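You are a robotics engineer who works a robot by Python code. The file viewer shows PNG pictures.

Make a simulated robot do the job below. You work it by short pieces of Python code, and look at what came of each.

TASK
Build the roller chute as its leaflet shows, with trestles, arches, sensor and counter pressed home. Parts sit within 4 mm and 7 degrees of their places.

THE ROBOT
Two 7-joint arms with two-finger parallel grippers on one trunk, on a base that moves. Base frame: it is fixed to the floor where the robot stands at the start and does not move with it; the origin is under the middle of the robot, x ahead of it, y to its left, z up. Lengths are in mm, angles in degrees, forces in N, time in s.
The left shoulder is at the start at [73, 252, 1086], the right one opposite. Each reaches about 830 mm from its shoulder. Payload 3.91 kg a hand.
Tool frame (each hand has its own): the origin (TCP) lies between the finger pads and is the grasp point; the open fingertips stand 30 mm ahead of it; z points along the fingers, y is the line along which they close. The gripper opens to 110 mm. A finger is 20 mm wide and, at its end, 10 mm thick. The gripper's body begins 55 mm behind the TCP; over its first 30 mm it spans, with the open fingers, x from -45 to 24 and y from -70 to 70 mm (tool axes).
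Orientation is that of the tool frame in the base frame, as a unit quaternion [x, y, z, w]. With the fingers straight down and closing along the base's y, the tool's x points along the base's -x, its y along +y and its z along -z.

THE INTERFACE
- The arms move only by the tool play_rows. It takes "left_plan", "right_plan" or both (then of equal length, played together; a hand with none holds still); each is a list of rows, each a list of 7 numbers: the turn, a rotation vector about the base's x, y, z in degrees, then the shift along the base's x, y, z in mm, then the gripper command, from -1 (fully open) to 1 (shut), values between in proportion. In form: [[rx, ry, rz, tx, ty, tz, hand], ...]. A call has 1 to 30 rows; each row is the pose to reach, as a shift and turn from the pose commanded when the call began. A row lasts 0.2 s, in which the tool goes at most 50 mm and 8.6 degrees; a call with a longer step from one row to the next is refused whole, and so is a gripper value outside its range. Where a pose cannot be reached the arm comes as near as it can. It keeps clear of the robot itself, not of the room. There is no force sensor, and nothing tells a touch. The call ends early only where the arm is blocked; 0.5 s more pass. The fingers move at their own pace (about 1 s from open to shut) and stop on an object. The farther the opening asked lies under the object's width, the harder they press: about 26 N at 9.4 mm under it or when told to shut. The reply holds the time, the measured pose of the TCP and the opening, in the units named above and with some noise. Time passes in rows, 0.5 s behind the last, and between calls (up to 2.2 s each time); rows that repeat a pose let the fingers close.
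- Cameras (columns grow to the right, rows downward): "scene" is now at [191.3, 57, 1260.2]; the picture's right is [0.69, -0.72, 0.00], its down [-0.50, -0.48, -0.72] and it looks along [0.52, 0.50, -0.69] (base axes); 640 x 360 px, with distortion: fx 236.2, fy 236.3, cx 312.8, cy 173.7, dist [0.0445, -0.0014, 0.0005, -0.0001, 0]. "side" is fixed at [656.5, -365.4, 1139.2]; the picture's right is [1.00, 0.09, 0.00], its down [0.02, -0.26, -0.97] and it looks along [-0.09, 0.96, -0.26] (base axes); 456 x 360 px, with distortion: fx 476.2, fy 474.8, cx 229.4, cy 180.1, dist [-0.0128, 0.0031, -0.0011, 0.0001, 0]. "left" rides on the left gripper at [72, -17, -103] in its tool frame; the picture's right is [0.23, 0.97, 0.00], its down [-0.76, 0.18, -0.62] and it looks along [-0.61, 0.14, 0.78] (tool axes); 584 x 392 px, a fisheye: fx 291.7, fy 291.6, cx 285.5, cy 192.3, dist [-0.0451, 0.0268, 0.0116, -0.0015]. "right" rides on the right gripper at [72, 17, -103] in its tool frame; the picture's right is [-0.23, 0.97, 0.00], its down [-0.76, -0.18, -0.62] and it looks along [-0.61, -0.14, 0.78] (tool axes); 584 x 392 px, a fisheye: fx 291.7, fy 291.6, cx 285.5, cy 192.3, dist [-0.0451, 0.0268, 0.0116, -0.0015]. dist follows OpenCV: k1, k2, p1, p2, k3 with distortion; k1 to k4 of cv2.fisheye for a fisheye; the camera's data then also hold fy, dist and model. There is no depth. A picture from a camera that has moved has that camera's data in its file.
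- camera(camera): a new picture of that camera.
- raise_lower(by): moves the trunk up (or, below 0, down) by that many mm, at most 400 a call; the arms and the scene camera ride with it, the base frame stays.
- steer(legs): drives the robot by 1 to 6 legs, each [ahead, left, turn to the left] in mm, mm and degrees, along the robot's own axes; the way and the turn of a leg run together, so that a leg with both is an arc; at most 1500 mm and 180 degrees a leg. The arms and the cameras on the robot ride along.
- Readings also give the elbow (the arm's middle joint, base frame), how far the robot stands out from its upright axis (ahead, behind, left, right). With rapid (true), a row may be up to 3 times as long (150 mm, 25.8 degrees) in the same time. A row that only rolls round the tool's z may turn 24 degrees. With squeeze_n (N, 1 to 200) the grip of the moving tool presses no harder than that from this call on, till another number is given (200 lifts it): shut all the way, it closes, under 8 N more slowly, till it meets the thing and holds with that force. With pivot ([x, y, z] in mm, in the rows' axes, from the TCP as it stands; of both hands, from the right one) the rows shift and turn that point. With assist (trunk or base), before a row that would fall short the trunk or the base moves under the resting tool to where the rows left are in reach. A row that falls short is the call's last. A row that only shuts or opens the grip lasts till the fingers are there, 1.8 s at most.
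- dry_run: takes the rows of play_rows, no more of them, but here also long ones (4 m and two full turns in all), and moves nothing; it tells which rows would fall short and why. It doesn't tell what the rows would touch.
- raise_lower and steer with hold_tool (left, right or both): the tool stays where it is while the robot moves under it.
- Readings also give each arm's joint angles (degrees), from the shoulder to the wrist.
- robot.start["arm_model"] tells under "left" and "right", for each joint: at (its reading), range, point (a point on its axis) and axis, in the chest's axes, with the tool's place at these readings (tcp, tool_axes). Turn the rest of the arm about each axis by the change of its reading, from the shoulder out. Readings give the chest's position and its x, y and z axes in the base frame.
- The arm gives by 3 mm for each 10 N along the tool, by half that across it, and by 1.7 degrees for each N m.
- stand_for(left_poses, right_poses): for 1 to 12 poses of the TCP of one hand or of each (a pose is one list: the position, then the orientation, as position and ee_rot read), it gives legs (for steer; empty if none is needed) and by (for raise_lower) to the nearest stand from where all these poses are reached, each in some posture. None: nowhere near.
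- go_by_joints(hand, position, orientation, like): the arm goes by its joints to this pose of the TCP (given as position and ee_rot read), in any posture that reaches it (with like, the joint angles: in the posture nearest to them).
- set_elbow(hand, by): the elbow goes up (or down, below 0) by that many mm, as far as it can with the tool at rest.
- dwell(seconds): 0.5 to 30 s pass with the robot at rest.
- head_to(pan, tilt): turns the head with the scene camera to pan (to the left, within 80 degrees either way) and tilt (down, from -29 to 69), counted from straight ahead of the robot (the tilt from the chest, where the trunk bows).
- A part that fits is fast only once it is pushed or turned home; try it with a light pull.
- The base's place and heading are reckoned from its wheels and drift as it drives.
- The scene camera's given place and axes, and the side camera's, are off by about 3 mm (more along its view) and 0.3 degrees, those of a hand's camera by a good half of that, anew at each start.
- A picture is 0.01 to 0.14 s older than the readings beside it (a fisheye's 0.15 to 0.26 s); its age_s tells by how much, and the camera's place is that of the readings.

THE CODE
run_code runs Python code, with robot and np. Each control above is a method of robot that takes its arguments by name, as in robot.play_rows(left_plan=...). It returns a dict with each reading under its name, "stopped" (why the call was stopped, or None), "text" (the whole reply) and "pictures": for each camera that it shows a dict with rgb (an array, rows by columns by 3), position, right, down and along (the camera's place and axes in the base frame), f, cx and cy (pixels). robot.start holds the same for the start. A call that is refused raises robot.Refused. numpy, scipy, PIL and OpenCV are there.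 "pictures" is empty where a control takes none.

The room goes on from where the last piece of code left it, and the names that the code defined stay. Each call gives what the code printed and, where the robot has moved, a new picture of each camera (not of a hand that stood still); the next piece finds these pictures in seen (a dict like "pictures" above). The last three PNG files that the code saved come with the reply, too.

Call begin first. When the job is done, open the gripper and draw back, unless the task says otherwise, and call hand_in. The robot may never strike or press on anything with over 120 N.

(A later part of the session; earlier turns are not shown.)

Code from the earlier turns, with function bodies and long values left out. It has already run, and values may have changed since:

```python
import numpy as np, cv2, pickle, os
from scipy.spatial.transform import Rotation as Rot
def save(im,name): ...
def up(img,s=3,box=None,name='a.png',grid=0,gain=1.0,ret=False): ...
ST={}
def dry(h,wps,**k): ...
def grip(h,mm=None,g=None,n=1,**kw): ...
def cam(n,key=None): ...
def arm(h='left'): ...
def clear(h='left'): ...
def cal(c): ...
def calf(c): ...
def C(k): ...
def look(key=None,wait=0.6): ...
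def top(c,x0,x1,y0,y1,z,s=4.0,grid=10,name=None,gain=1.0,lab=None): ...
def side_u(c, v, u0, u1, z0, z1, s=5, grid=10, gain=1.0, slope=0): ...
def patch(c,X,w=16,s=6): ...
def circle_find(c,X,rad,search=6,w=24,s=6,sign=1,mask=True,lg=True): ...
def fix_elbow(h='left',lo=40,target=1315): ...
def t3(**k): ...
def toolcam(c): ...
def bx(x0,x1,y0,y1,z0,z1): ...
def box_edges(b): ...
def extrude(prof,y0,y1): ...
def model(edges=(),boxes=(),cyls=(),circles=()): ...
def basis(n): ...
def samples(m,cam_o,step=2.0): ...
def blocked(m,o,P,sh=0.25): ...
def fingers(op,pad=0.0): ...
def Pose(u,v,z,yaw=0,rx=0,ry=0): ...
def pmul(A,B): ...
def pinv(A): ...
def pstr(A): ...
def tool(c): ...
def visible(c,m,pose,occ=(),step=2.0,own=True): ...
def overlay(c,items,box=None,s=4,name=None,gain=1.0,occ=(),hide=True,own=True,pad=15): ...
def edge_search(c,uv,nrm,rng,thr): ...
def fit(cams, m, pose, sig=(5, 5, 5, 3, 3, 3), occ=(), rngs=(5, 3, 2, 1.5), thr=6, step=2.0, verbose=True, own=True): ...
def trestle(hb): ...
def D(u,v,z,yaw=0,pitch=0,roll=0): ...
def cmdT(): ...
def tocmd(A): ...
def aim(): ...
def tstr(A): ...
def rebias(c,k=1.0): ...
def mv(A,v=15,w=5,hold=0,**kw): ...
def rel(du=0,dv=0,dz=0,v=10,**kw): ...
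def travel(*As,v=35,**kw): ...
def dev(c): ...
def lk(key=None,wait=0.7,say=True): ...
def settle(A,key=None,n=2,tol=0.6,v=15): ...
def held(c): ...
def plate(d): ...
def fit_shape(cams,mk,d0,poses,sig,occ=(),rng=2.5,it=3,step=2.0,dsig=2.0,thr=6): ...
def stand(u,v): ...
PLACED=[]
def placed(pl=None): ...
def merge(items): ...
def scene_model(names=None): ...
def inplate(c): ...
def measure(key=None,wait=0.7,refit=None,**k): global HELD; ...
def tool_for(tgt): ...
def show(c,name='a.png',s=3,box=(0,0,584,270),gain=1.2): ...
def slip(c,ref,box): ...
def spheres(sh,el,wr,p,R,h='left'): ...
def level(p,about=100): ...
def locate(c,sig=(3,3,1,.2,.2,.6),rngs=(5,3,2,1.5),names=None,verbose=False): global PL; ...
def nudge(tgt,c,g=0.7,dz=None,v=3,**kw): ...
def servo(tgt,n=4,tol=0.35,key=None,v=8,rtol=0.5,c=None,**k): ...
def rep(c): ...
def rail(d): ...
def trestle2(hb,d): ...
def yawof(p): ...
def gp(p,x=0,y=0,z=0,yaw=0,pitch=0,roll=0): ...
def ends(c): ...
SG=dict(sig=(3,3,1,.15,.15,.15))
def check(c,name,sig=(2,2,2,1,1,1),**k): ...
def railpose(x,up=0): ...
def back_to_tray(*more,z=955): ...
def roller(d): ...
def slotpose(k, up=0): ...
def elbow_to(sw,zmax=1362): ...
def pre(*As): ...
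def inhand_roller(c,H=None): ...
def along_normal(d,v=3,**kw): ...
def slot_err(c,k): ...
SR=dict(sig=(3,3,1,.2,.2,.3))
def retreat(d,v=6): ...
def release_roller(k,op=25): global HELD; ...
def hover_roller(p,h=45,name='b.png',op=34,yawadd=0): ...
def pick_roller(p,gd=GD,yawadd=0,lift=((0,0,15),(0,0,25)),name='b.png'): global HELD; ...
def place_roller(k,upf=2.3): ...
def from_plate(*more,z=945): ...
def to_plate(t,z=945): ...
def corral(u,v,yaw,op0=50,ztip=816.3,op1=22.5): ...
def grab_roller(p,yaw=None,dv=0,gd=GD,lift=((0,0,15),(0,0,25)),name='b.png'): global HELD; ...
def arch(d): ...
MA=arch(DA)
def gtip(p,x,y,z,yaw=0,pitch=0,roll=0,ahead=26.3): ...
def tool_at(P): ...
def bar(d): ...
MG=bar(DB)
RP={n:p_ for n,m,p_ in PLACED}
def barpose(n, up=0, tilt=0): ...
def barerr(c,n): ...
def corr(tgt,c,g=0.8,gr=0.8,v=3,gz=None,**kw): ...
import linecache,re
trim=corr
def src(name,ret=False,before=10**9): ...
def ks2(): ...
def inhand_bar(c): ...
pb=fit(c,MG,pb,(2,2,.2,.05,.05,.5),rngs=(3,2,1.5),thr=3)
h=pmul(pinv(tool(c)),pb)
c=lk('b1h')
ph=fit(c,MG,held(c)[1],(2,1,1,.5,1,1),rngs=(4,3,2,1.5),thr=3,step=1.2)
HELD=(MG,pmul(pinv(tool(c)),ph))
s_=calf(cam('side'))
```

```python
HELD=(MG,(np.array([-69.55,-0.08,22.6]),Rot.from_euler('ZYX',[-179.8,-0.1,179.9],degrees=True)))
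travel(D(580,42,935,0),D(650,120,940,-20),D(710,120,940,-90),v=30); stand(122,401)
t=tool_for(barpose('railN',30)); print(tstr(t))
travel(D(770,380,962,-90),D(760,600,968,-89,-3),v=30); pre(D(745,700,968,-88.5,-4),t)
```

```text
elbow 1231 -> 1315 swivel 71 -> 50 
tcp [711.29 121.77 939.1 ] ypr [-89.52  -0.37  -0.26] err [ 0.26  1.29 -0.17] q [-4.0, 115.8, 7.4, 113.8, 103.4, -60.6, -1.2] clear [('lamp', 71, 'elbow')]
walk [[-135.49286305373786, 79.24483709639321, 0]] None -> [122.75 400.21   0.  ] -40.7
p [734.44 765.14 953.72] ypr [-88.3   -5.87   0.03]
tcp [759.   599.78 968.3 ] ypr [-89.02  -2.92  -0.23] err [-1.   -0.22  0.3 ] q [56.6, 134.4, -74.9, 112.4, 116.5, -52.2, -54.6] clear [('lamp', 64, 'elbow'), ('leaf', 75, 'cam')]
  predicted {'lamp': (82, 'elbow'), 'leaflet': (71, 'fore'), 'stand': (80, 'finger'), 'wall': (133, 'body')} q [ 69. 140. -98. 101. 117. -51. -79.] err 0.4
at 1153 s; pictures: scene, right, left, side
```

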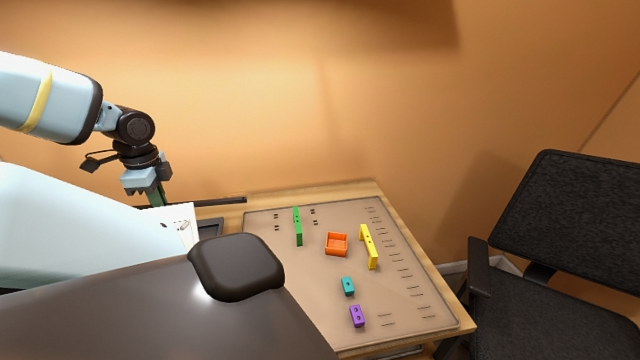

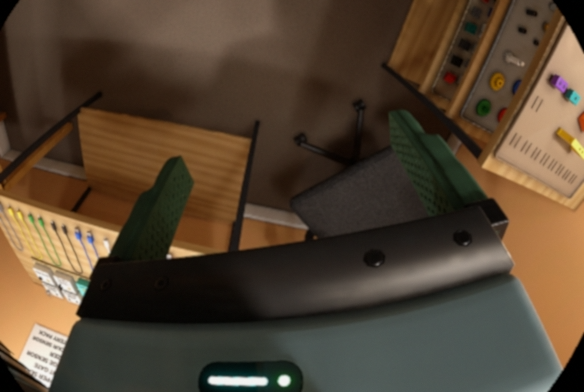

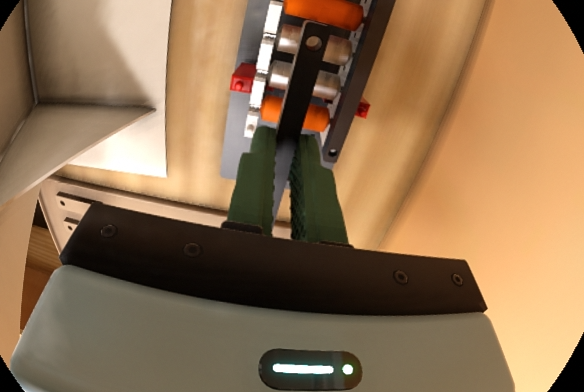

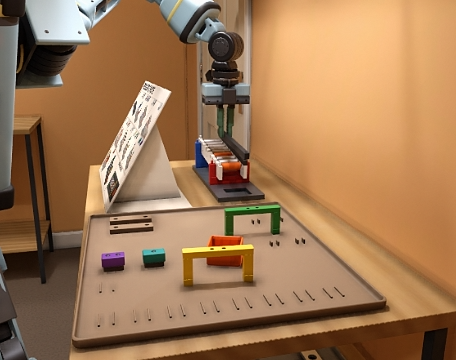

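```python
c=look(); locate(c,sig=(5,5,1,.2,.2,.6),rngs=(8,5,3,2),verbose=True); c=measure('bn0',**SG); rl=check(c,'railN',sig=(1,1,.3,.1,.1,.1),rngs=(2,1.5),step=1.2)
print('low pin',rl[1].apply([127.25,0,0])+rl[0])
travel(D(752,700,968,-88.5,-4),tool_for(pmul(barpose('railN',26),Pose(0,11,0))),v=25); c=measure('bn1',**SG); c=measure('bn1',**SG)
rh=check(c,'railN',sig=(1.5,1,.3,.1,.1,.2),rngs=(2,1.5),step=1.2); print('high pin',rh[1].apply([-127.25,0,0])+rh[0]); inhand_bar(c)
show(c,box=(200,0,440,200),s=6,gain=1.4)
```

```text
fit p [771.05 608.16 813.21] yaw 1.62 ry 0.12 rx 0.02 | n 1012 med 0.35 dx [-0.02 -1.35  0.49  0.02  0.12  0.06] sd [0.12 0.21 0.3  0.17 0.13 0.08]
  part in plate: p [-13.   -76.42 128.98] yaw -90.73 ry 3.09 rx -0.19 | plate [771.  608.4 813.4] 1.61 | cmd z 968.0 open 9.9
   railN p [-32.21  94.27  69.64] yaw -90.01 ry 6.00 rx 0.00 | off [-0.01 -0.13 -0.01]
low pin [-32.22 -32.29  56.34]
tcp [746.75 765.28 949.3 ] ypr [-88.51  -6.01   0.01] err [ 0.69  0.57 -0.55] q [69.3, 138.4, -97.3, 98.7, 117.0, -51.8, -78.8] clear [('leaf', 72, 'fore')]
  part in plate: p [-20.49  90.12 106.31] yaw -90.34 ry 6.06 rx 0.02 | plate [770.3 608.6 812.9] 1.64 | cmd z 949.9 open 9.9
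  part in plate: p [-20.58  90.21 106.76] yaw -90.34 ry 6.06 rx 0.04 | plate [770.4 608.5 812.4] 1.65 | cmd z 949.9 open 9.9
   railN p [-32.19  94.26  69.68] yaw -89.95 ry 6.01 rx -0.00 | off [ 0.01 -0.14  0.03]
high pin [-32.3  220.81  83.  ]
   in hand p [-70.08  -0.1   22.81] yaw -179.71 ry 0.38 rx 179.80
at 1160 s; pictures: scene, left, side, a.png
```

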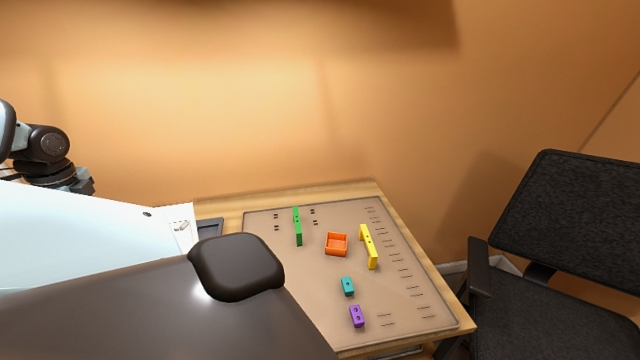

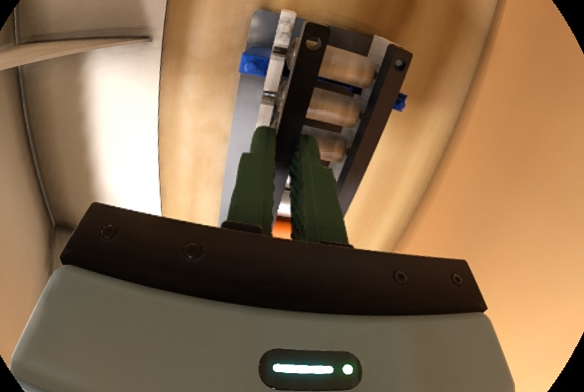

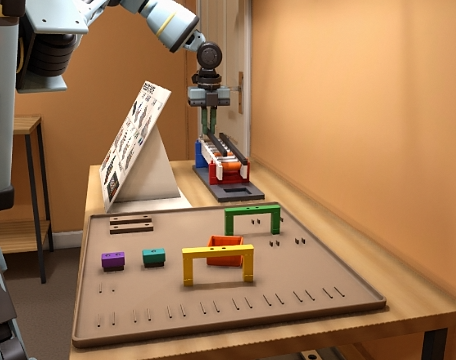

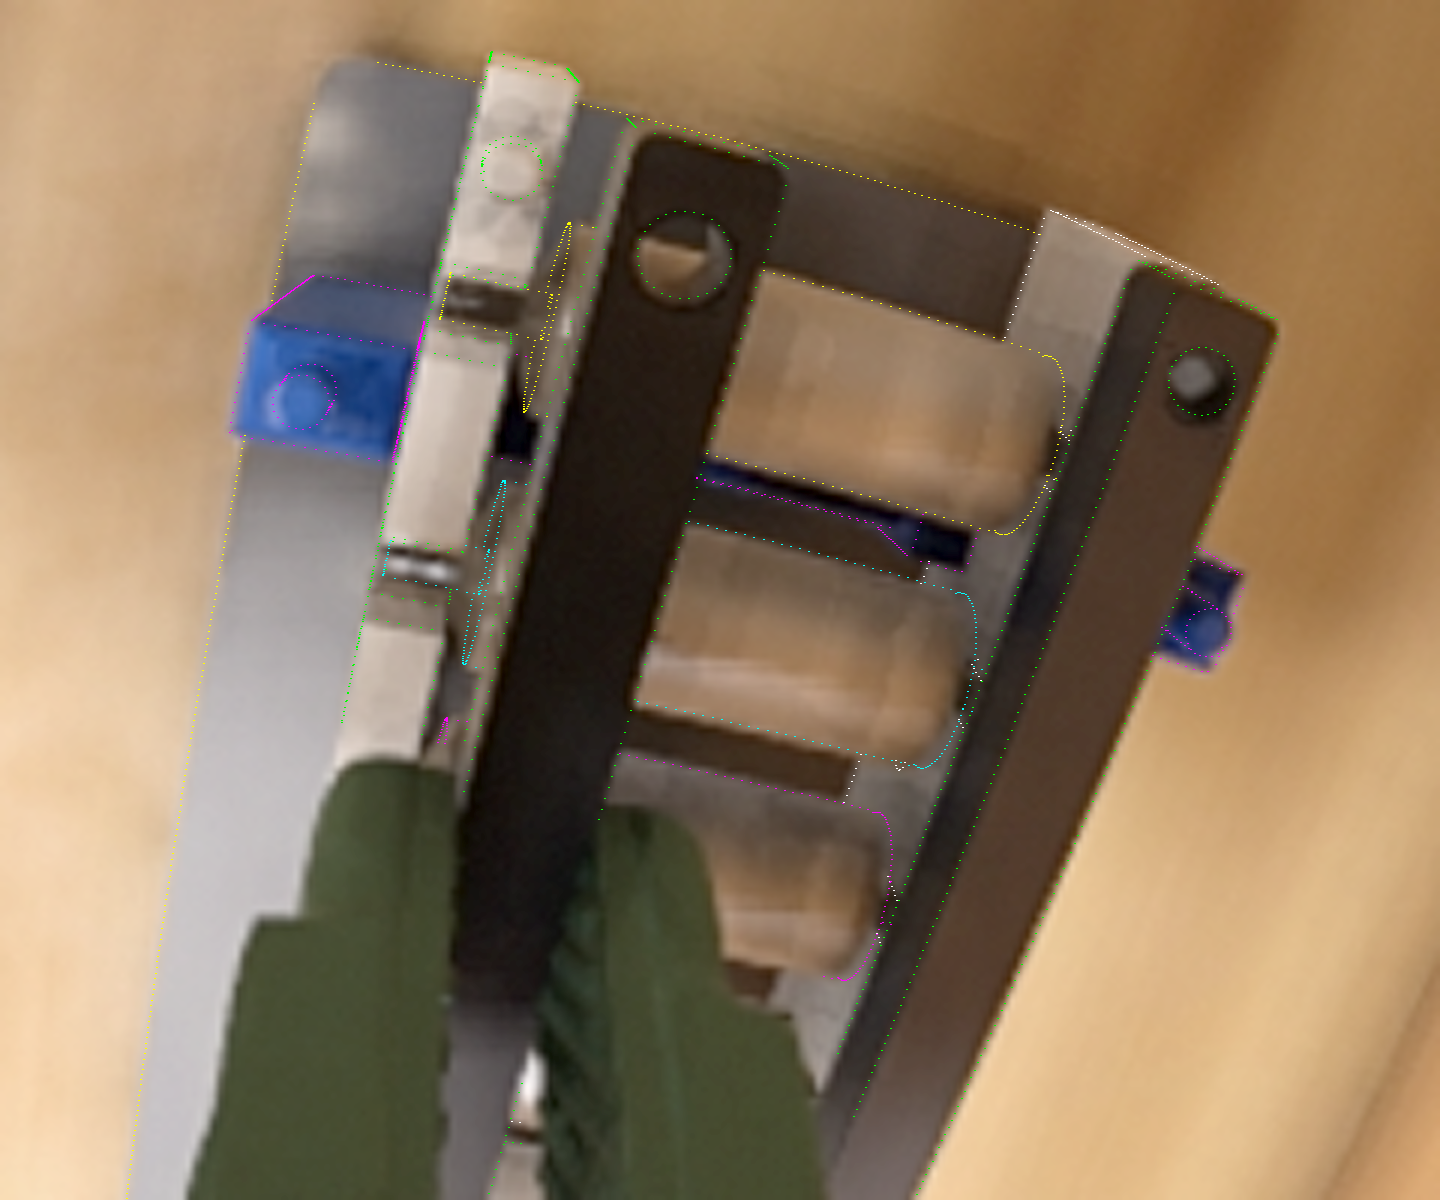

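```python
HELD=(MG,(np.array([-69.75,-0.08,22.7]),Rot.from_euler('ZYX',[-179.78,0.0,179.9],degrees=True)))
RP['railN']=Pose(-32.25,94.26,69.66,-89.98,0,6.0)
tg=barpose('railN',12,0.4); mv(tool_for(tg),v=6)
for i in range(6):
    c=measure('bn3',**SG); hi,lo=barerr(c,'railN')
    if np.abs(hi[:2]).max()<0.3 and abs(lo[1])<0.35 and abs(hi[2]-12)<1.2: break
    trim(tg,c,g=0.7,gr=0.7)
show(c,box=(230,0,420,130),s=7,gain=1.6); sref=calf(cam('side'))
```

```text
part in plate: p [-32.76  92.04  94.61] yaw -89.91 ry 5.41 rx -0.09 | plate [770.  608.5 813.3] 1.65 | cmd z 937.2 open 9.9
   high hole [-0.27 -0.68 11.74]  low hole [-0.29 -0.38 14.36] roll -0.10
  part in plate: p [-31.74  91.86  95.68] yaw -89.90 ry 5.45 rx -0.22 | plate [770.6 608.3 812.8] 1.63 | cmd z 937.3 open 9.9
   high hole [-0.21  0.28 12.91]  low hole [-0.22  0.64 15.35] roll -0.23
  part in plate: p [-31.79  91.8   94.41] yaw -89.81 ry 5.41 rx 0.39 | plate [770.6 608.2 812.8] 1.56 | cmd z 936.5 open 9.9
   high hole [-0.01  0.16 11.56]  low hole [-0.03  0.91 14.18] roll 0.37
  part in plate: p [-32.47  91.49  93.7 ] yaw -89.81 ry 5.87 rx 0.14 | plate [770.5 609.  813.5] 1.61 | cmd z 936.7 open 9.9
   high hole [ 0.27 -0.57 11.91]  low hole [ 0.27  0.17 12.47] roll 0.12
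  part in plate: p [-32.21  91.97  94.68] yaw -89.87 ry 5.43 rx 0.02 | plate [770.  608.5 813.5] 1.57 | cmd z 936.9 open 9.9
   high hole [-0.21 -0.19 11.85]  low hole [-0.22  0.28 14.38] roll 0.01
at 1167 s; pictures: scene, left, side, a.png
```

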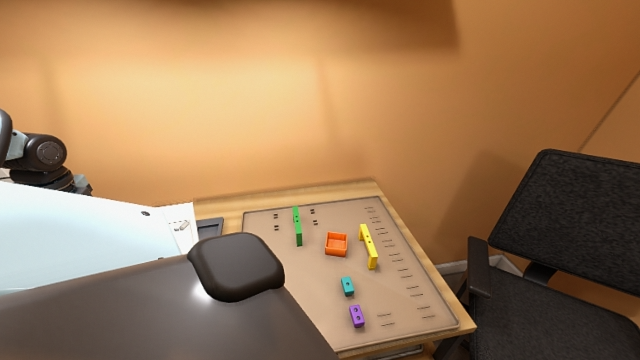

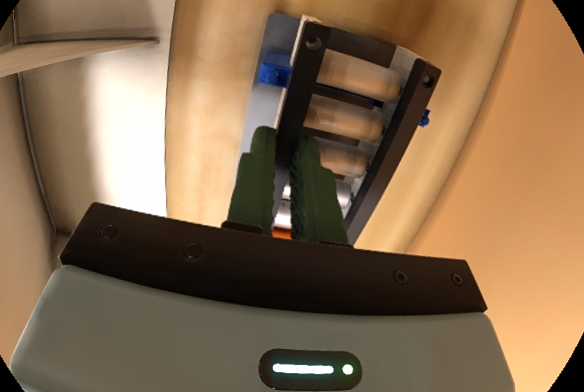

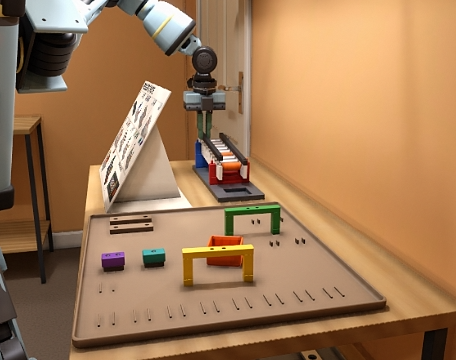

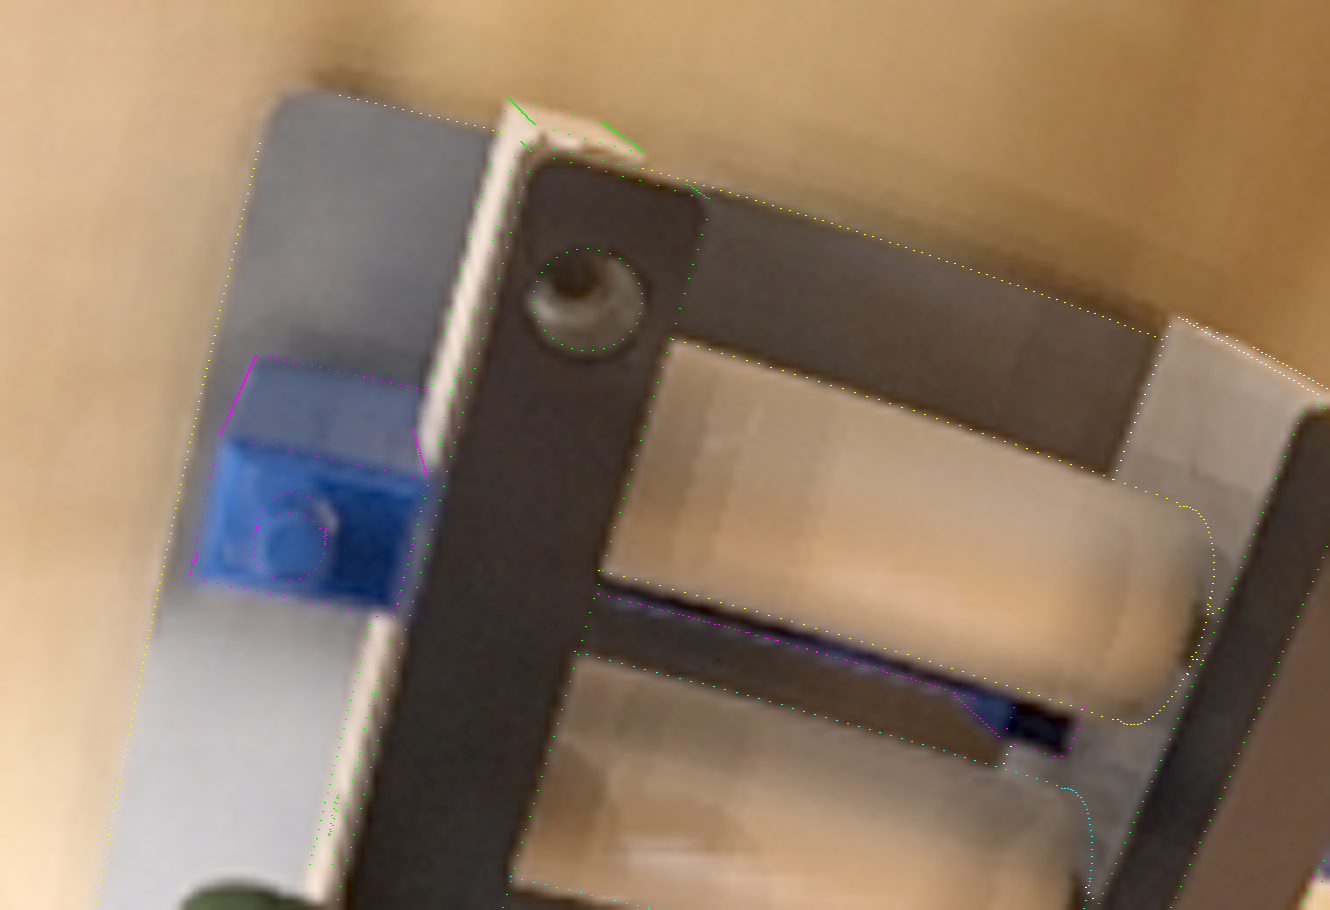

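```python
ss=[sref]
for upv in(9,6,3):
    trim(barpose('railN',upv,0.4 if upv>4 else 0.2),c,g=0.6,gr=0.4,gz=0.9,v=2); c=measure('bn4',**SG); barerr(c,'railN'); inhand_bar(c); ss.append(calf(cam('side')))
show(c,box=(230,0,420,130),s=7,gain=1.6)
save(np.hstack([up(k,10,(195,125,240,190),ret=True,gain=1.3) for k in ss]),'b.png')
```

```text
part in plate: p [-32.32  92.19  92.5 ] yaw -89.86 ry 5.52 rx -0.00 | plate [770.3 608.9 812.7] 1.55 | cmd z 934.2 open 9.9
   high hole [-0.23 -0.33  9.86]  low hole [-0.24  0.19 12.01] roll -0.02
   in hand p [-70.    -0.15  22.96] yaw -179.71 ry 0.09 rx 179.95
  part in plate: p [-32.32  92.34  88.39] yaw -89.92 ry 5.36 rx 0.02 | plate [770.2 608.5 813.6] 1.61 | cmd z 930.7 open 9.9
   high hole [ 0.09 -0.2   5.39]  low hole [0.08 0.06 8.26] roll 0.01
   in hand p [-69.99  -0.12  22.85] yaw -179.72 ry 0.15 rx 179.94
  part in plate: p [-32.07  92.66  84.83] yaw -90.21 ry 5.95 rx 0.08 | plate [771.5 608.2 813. ] 1.62 | cmd z 928.1 open 9.9
   high hole [0.02 0.72 3.14]  low hole [ 0.02 -0.31  3.38] roll 0.10
   in hand p [-69.87  -0.08  22.79] yaw -179.77 ry 0.08 rx 179.96
at 1171 s; pictures: scene, left, side, a.png, b.png
```

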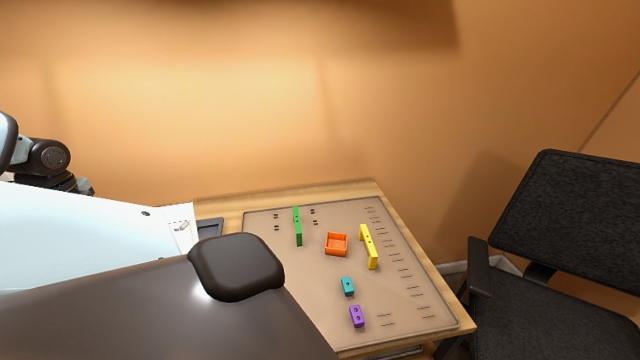

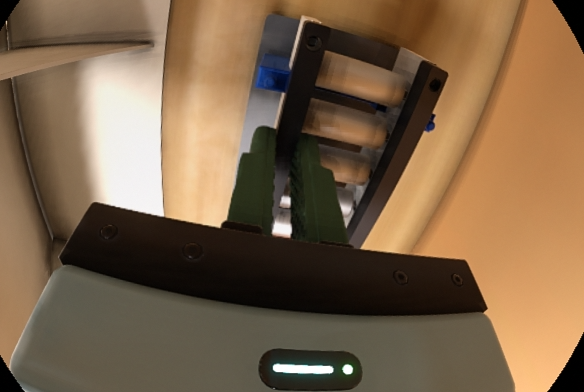

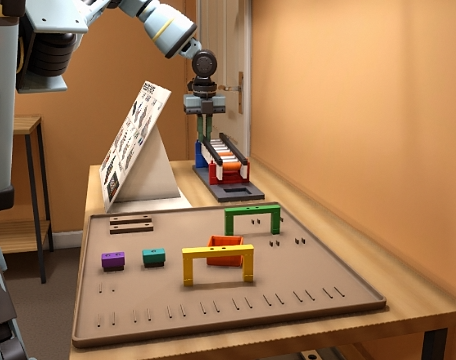

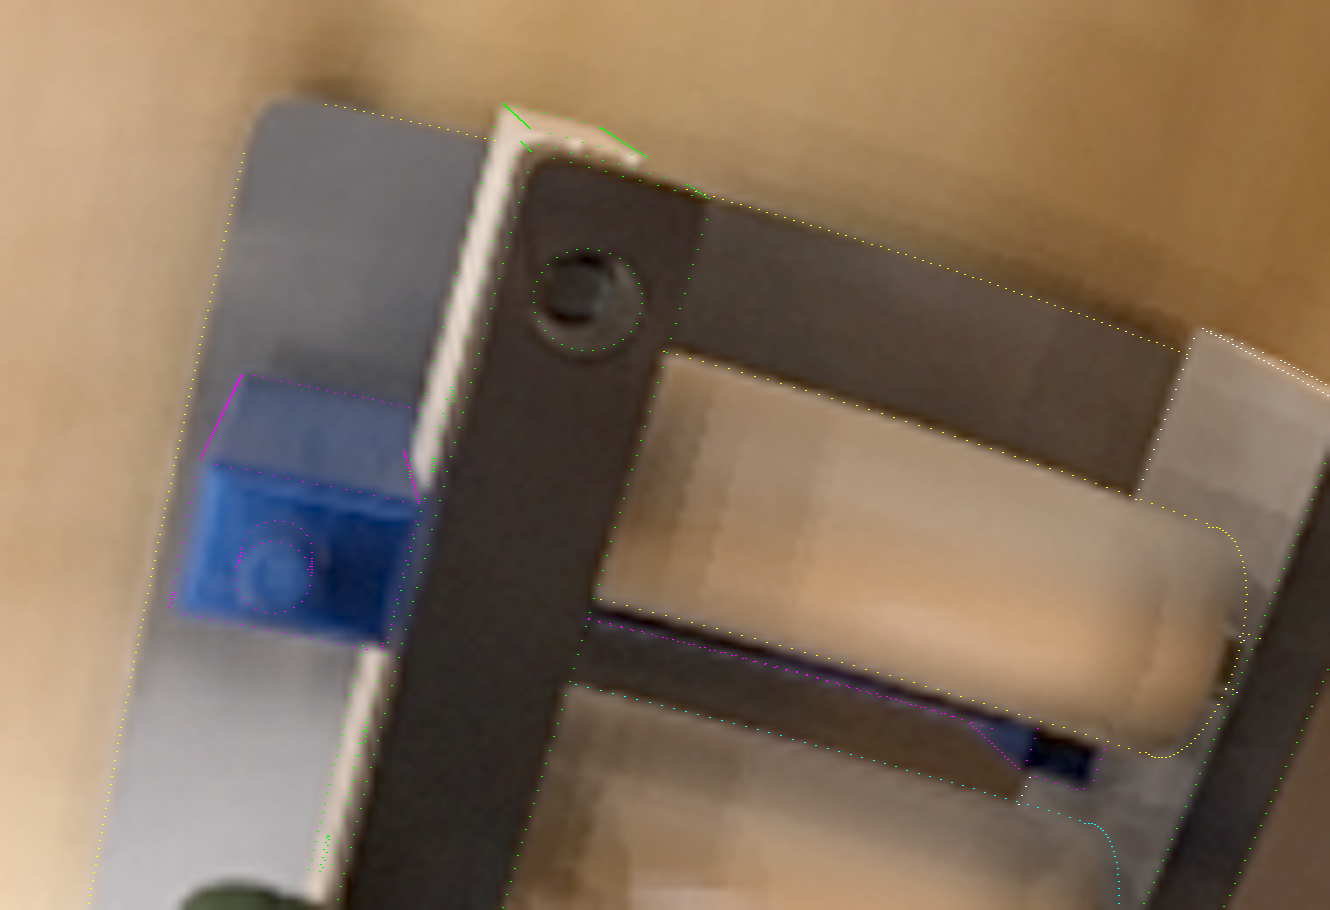

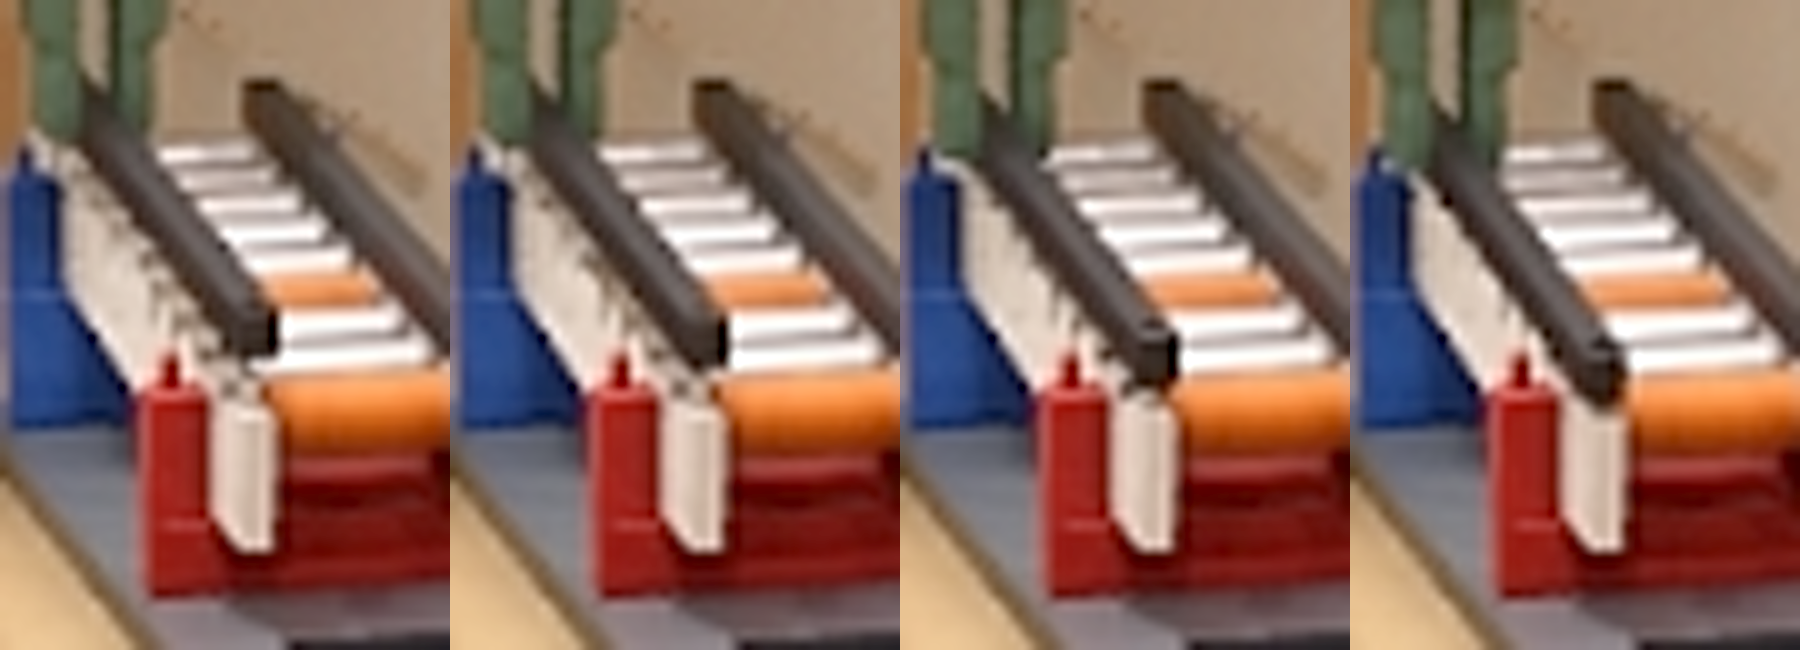

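```python
trim(barpose('railN',0.8,0.0),c,g=0.4,gr=0.4,gz=0.9,v=1.5); c=measure('bn5',**SG); barerr(c,'railN')
grip('left',19,n=2); HELD=None; retreat(35,v=6)
PLACED.append(('barN',MG,barpose('railN')))
travel(D(760,700,975,-60),D(770,620,965,-20),D(770,610,950,0,0,10),v=25); c=measure('bn6',**SR); check(c,'barN',sig=(2,2,3,1,1,1),thr=3); check(c,'barF',sig=(2,2,3,1,1,1),thr=3); show(c,gain=1.3)
```

```text
part in plate: p [-32.23  92.68  82.68] yaw -90.31 ry 5.93 rx 0.10 | plate [770.9 608.1 812.9] 1.62 | cmd z 926.0 open 9.9
   high hole [0.23 0.78 0.97]  low hole [ 0.22 -0.68  1.27] roll 0.14
left opening 19.0 pos [446.5, 963.0, 925.8] 
  elbow 1367 -> 1314 swivel 29 -> 50 
tcp [769.33 610.51 949.4 ] ypr [ 0.41 -0.04 10.02] err [-0.5   0.81 -0.81] q [53.3, 130.5, -73.9, 110.8, 108.4, -53.8, 41.4] clear [('lamp', 57, 'elbow'), ('leaf', 39, 'cam')]
  part in plate: - | plate [771.3 608.1 812.2] 1.58 | cmd z 950.2 open 19.0
   barN p [-32.07  92.41  82.17] yaw -90.02 ry 6.37 rx -0.22 | off [ 0.18 -0.6   0.57]
   barF p [31.94 92.3  82.13] yaw -89.91 ry 6.13 rx -0.57 | off [ 0.29 -0.41  0.47]
at 1183 s; pictures: scene, left, side, a.png
```

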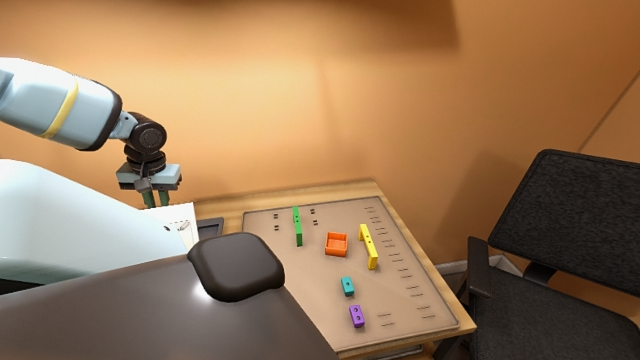

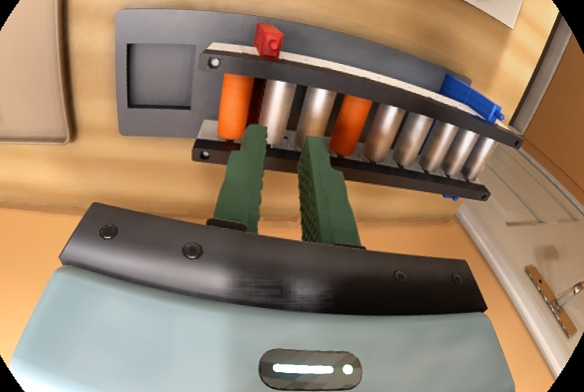

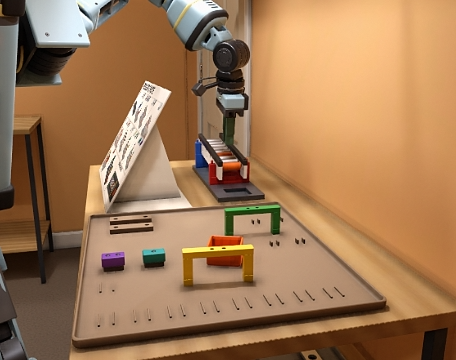

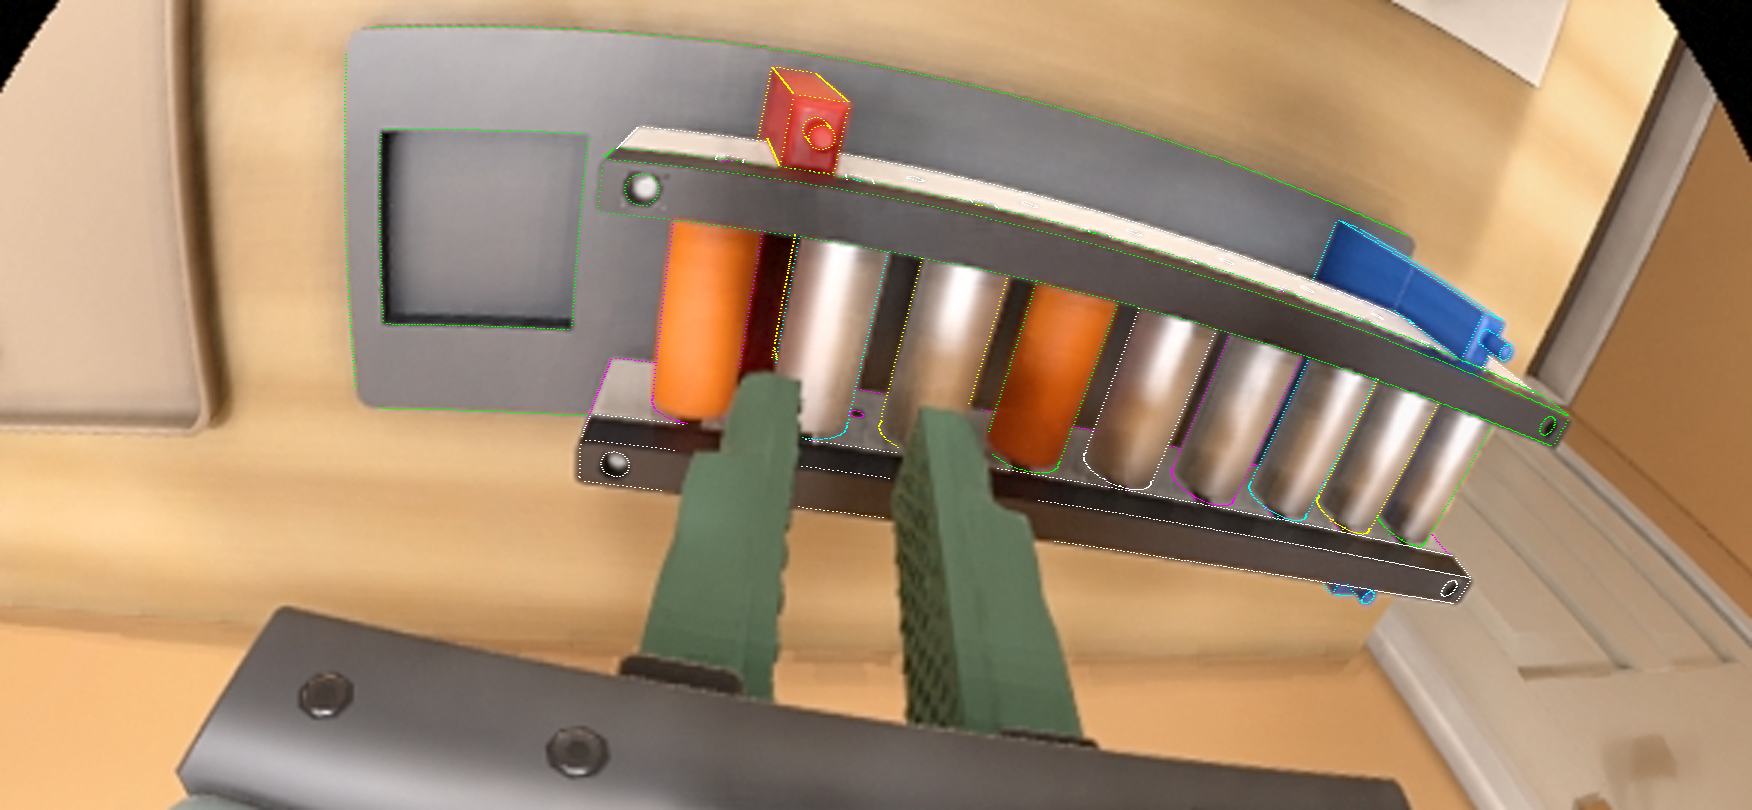

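```python
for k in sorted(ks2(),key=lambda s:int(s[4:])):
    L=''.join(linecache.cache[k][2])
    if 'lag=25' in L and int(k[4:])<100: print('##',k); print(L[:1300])
grip('left',32); from_plate(D(740,270,925,0)); c=lk(); rebias(c); pg=fit(c,MA,Pose(739,267,858.2,0),(4,4,.3,.1,.1,2),rngs=(6,4,2,1.5))
```

```text
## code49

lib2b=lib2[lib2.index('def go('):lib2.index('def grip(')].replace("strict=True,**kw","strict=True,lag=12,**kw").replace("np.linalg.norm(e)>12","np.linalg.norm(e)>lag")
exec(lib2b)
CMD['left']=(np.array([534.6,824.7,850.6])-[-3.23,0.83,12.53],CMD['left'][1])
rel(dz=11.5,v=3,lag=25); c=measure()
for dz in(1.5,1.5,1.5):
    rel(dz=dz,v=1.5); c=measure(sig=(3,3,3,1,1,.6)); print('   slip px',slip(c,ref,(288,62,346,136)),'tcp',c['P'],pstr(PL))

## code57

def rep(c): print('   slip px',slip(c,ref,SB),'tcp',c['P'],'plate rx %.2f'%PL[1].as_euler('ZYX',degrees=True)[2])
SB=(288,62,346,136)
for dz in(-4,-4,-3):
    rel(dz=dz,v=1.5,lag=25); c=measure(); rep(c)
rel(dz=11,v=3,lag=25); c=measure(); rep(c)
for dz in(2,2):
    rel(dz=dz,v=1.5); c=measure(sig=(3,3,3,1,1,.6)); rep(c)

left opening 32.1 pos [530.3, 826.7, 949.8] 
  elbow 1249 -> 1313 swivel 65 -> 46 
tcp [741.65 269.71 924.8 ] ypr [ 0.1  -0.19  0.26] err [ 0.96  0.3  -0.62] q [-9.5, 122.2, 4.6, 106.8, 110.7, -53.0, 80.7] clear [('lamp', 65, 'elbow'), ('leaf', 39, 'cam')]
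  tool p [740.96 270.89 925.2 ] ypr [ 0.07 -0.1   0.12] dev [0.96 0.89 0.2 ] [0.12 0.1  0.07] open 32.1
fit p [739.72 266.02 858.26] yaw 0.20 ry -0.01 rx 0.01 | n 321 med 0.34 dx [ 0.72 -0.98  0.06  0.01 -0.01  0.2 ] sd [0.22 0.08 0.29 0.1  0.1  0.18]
at 1191 s; pictures: scene, left, side
```

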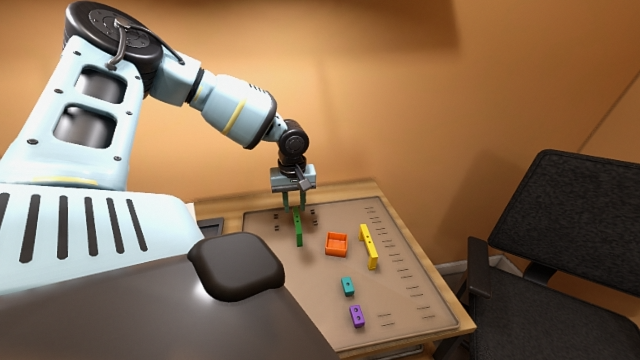

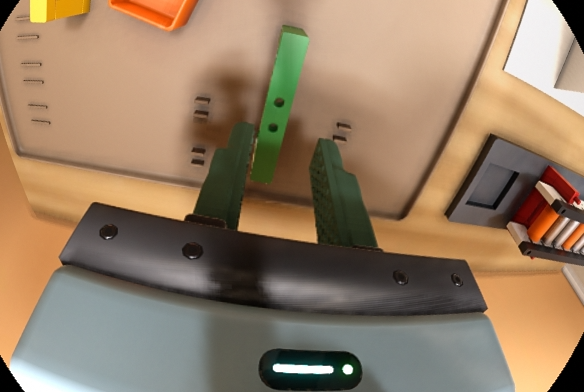

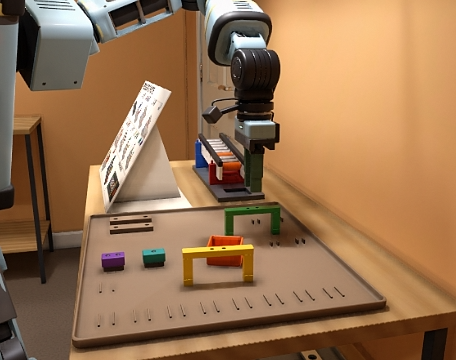

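```python
def pick_arch(pg,gz=14):
    global HELD
    c=settle(gp(pg,0,0,38),n=1,v=12); pg=fit(c,MA,pg,(2,2,.3,.1,.1,1))
    c=settle(gp(pg,0,0,gz),n=1,v=8); pg=fit(c,MA,pg,(2,2,.3,.1,.1,1)); h=pmul(pinv(tool(c)),pg); print(pstr(h))
    assert abs(h[0][1])<2
    grip('left',g=1,n=2); assert 13.5<ST['left_opening']<16.5
    HELD=(MA,(np.array([h[0][0],0,h[0][2]]),Rot.from_euler('ZYX',[180,0,180],degrees=True)))
    rel(dz=8,v=4); rel(dz=27,v=9); c=lk()
    p2=fit(c,MA,held(c)[1],(1.5,.5,1,.5,.7,.5),step=1.2); HELD=(MA,pmul(pinv(tool(c)),p2)); print('in hand',pstr(HELD[1]))
    overlay(c,[held(c)],box=(200,20,400,250),s=5,gain=1.2,name='a.png'); return c
c=pick_arch(pg)
```

```text
settled p [739.97 264.94 896.5 ] ypr [ 0.02  0.17 -0.29] dev [ 0.25 -1.07  0.24] [-0.3  -0.16 -0.19] n 1
fit p [738.79 265.43 858.37] yaw -0.13 ry -0.01 rx 0.00 | n 318 med 0.35 dx [-0.94 -0.59  0.11 -0.01  0.   -0.33] sd [0.2  0.08 0.27 0.1  0.1  0.14]
  settled p [737.64 265.9  872.69] ypr [0.04 0.26 0.08] dev [-1.14  0.47  0.32] [ 0.07 -0.26  0.16] n 1
fit p [738.77 266.13 858.43] yaw -0.19 ry -0.01 rx -0.02 | n 288 med 0.31 dx [-0.02  0.7   0.06 -0.02 -0.   -0.07] sd [0.19 0.07 0.26 0.09 0.1  0.13]
p [-1.06  0.21 14.27] yaw -179.77 ry -0.26 rx 179.91
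left opening 15.1 pos [612.3, 490.7, 872.3] 
  tool p [738.81 265.72 907.7 ] ypr [ 0.09 -0.25  0.19] dev [0.6  0.05 0.17] [0.15 0.39 0.13] open 15.1
fit p [739.1  265.68 894.13] yaw -0.20 ry -0.37 rx 0.10 | n 303 med 0.30 dx [-0.71 -0.08  0.69 -0.09 -0.62 -0.29] sd [0.23 0.11 0.44 0.28 0.32 0.18]
in hand p [-0.35 -0.08 13.57] yaw -179.71 ry 0.62 rx 179.91
at 1201 s; pictures: scene, left, side, a.png
```

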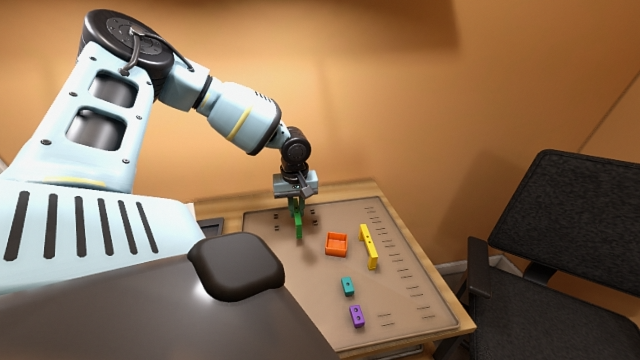

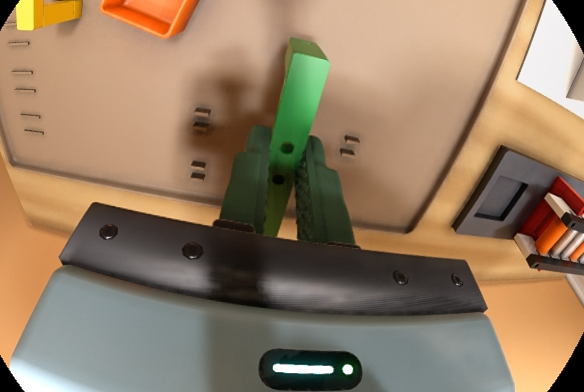

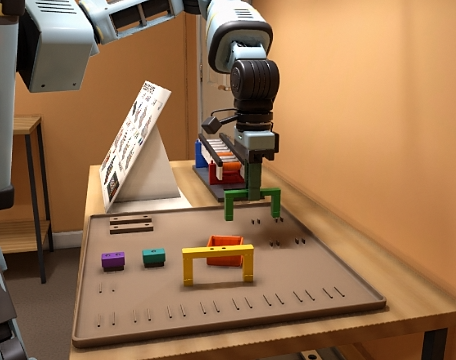

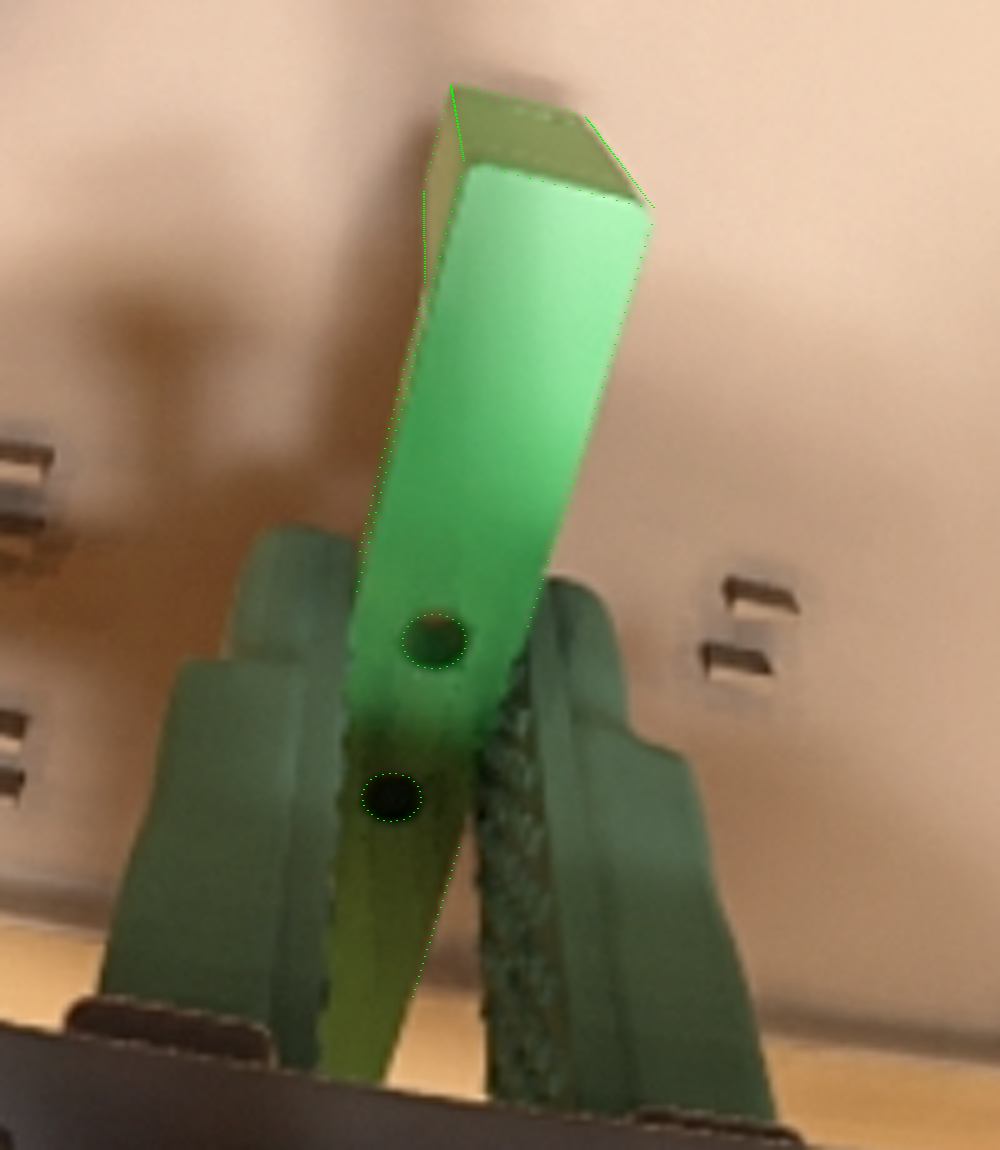

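```python
for nm,h in(('now',HELD[1]),('pre',(np.array([-1.06,0,14.27]),Rot.from_euler('ZYX',[-179.77,-0.26,179.91],degrees=True)))):
    print(nm,[np.round(h[1].apply([s*46.1,0,-55])+h[0],2) for s in(-1,1)])
AG=lambda up=0: Pose(0,194.8,130+up)
t=tool_for(AG(35)); print(tstr(t))
travel(D(760,300,960,0),D(775,400,995,1),D(772,600,1000,1.5),v=30); pre(D(768,720,1000,1.5),t); arm()
```

```text
now [array([45.16,  0.07, 69.07]), array([-47.04,  -0.4 ,  68.07])]
pre [array([45.29,  0.1 , 69.06]), array([-46.91,  -0.27,  69.48])]
p [765.62 803.59 990.03] ypr [ 1.88 -0.59 -0.13]
tcp [772.66 599.86 999.9 ] ypr [ 1.61 -0.07  0.25] err [-0.45  0.46  0.26] q [59.1, 136.0, -72.6, 108.6, 121.5, -57.2, 30.6] clear [('lamp', 54, 'elbow'), ('leaf', 56, 'cam')]
  predicted {'lamp': (89, 'elbow'), 'leaflet': (58, 'cam'), 'stand': (136, 'finger'), 'wall': (117, 'fore')} q [ 76. 138. -96.  84. 125. -64.  -3.] err 0.5
q [59.1, 136.0, -72.6, 108.6, 121.5, -57.2, 30.6] sh [ 368.93  478.44 1159.88] el [ 527.49  706.27 1345.87] wr [ 772.65  599.94 1191.32] tcp [772.66 599.86 999.9 ]
at 1206 s; pictures: scene, left, side
```

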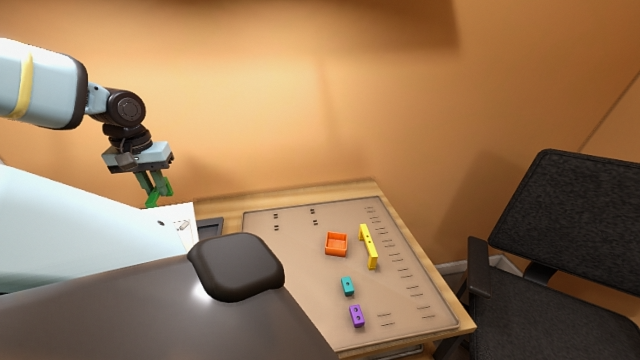

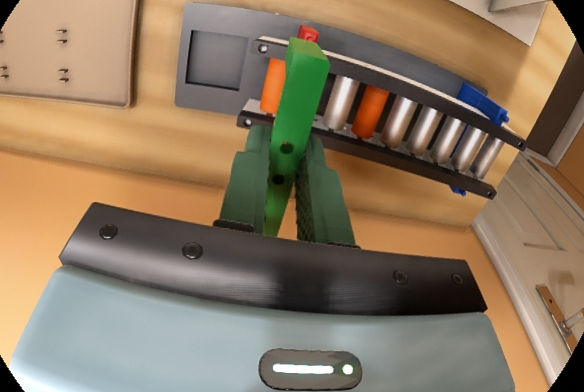

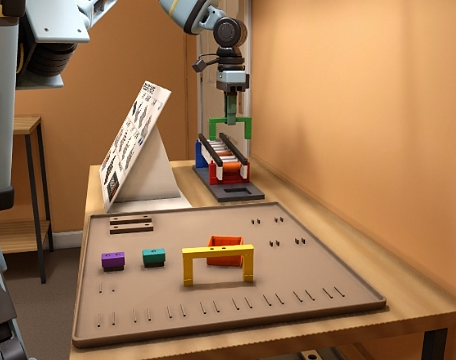

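```python
R_=Rot.from_euler('ZYX',[-179.75,0.2,179.91],degrees=True); HELD=(MA,(np.array([-0.88,-0.13,68.9])-R_.apply([0,0,-55]),R_))
travel(D(768,720,1000,1.5),tool_for(pmul(AG(32),Pose(0,-22,0))),v=25); c=measure('ag0',**SG); c=measure('ag0',**SG); rb=check(c,'blue',sig=(1,1,.5,.3,.3,.3),rngs=(2,1.5),step=1.2); print(clear())
show(c,box=(180,0,460,250),s=5,gain=1.3)
```

```text
tcp [766.33 781.72 987.  ] ypr [ 1.49 -0.16  0.38] err [-0.58  0.78 -0.07] q [74.5, 138.9, -94.3, 88.8, 123.7, -62.3, 1.3] clear [('leaf', 54, 'cam')]
  part in plate: p [  0.44 173.89 159.9 ] yaw -0.34 ry -0.11 rx 0.32 | plate [770.4 606.9 813.4] 1.56 | cmd z 987.1 open 15.1
  part in plate: p [  0.4  173.49 159.92] yaw -0.33 ry -0.10 rx 0.37 | plate [770.5 607.1 813.6] 1.55 | cmd z 987.1 open 15.1
   blue p [ -0.1  194.84  -0.01] yaw -0.01 ry -0.05 rx 0.01 | off [-0.1   0.04 -0.01]
{'lamp': (140, 'elbow'), 'leaflet': (55, 'cam'), 'stand': (134, 'finger'), 'wall': (123, 'fore')}
at 1211 s; pictures: scene, left, side, a.png
```

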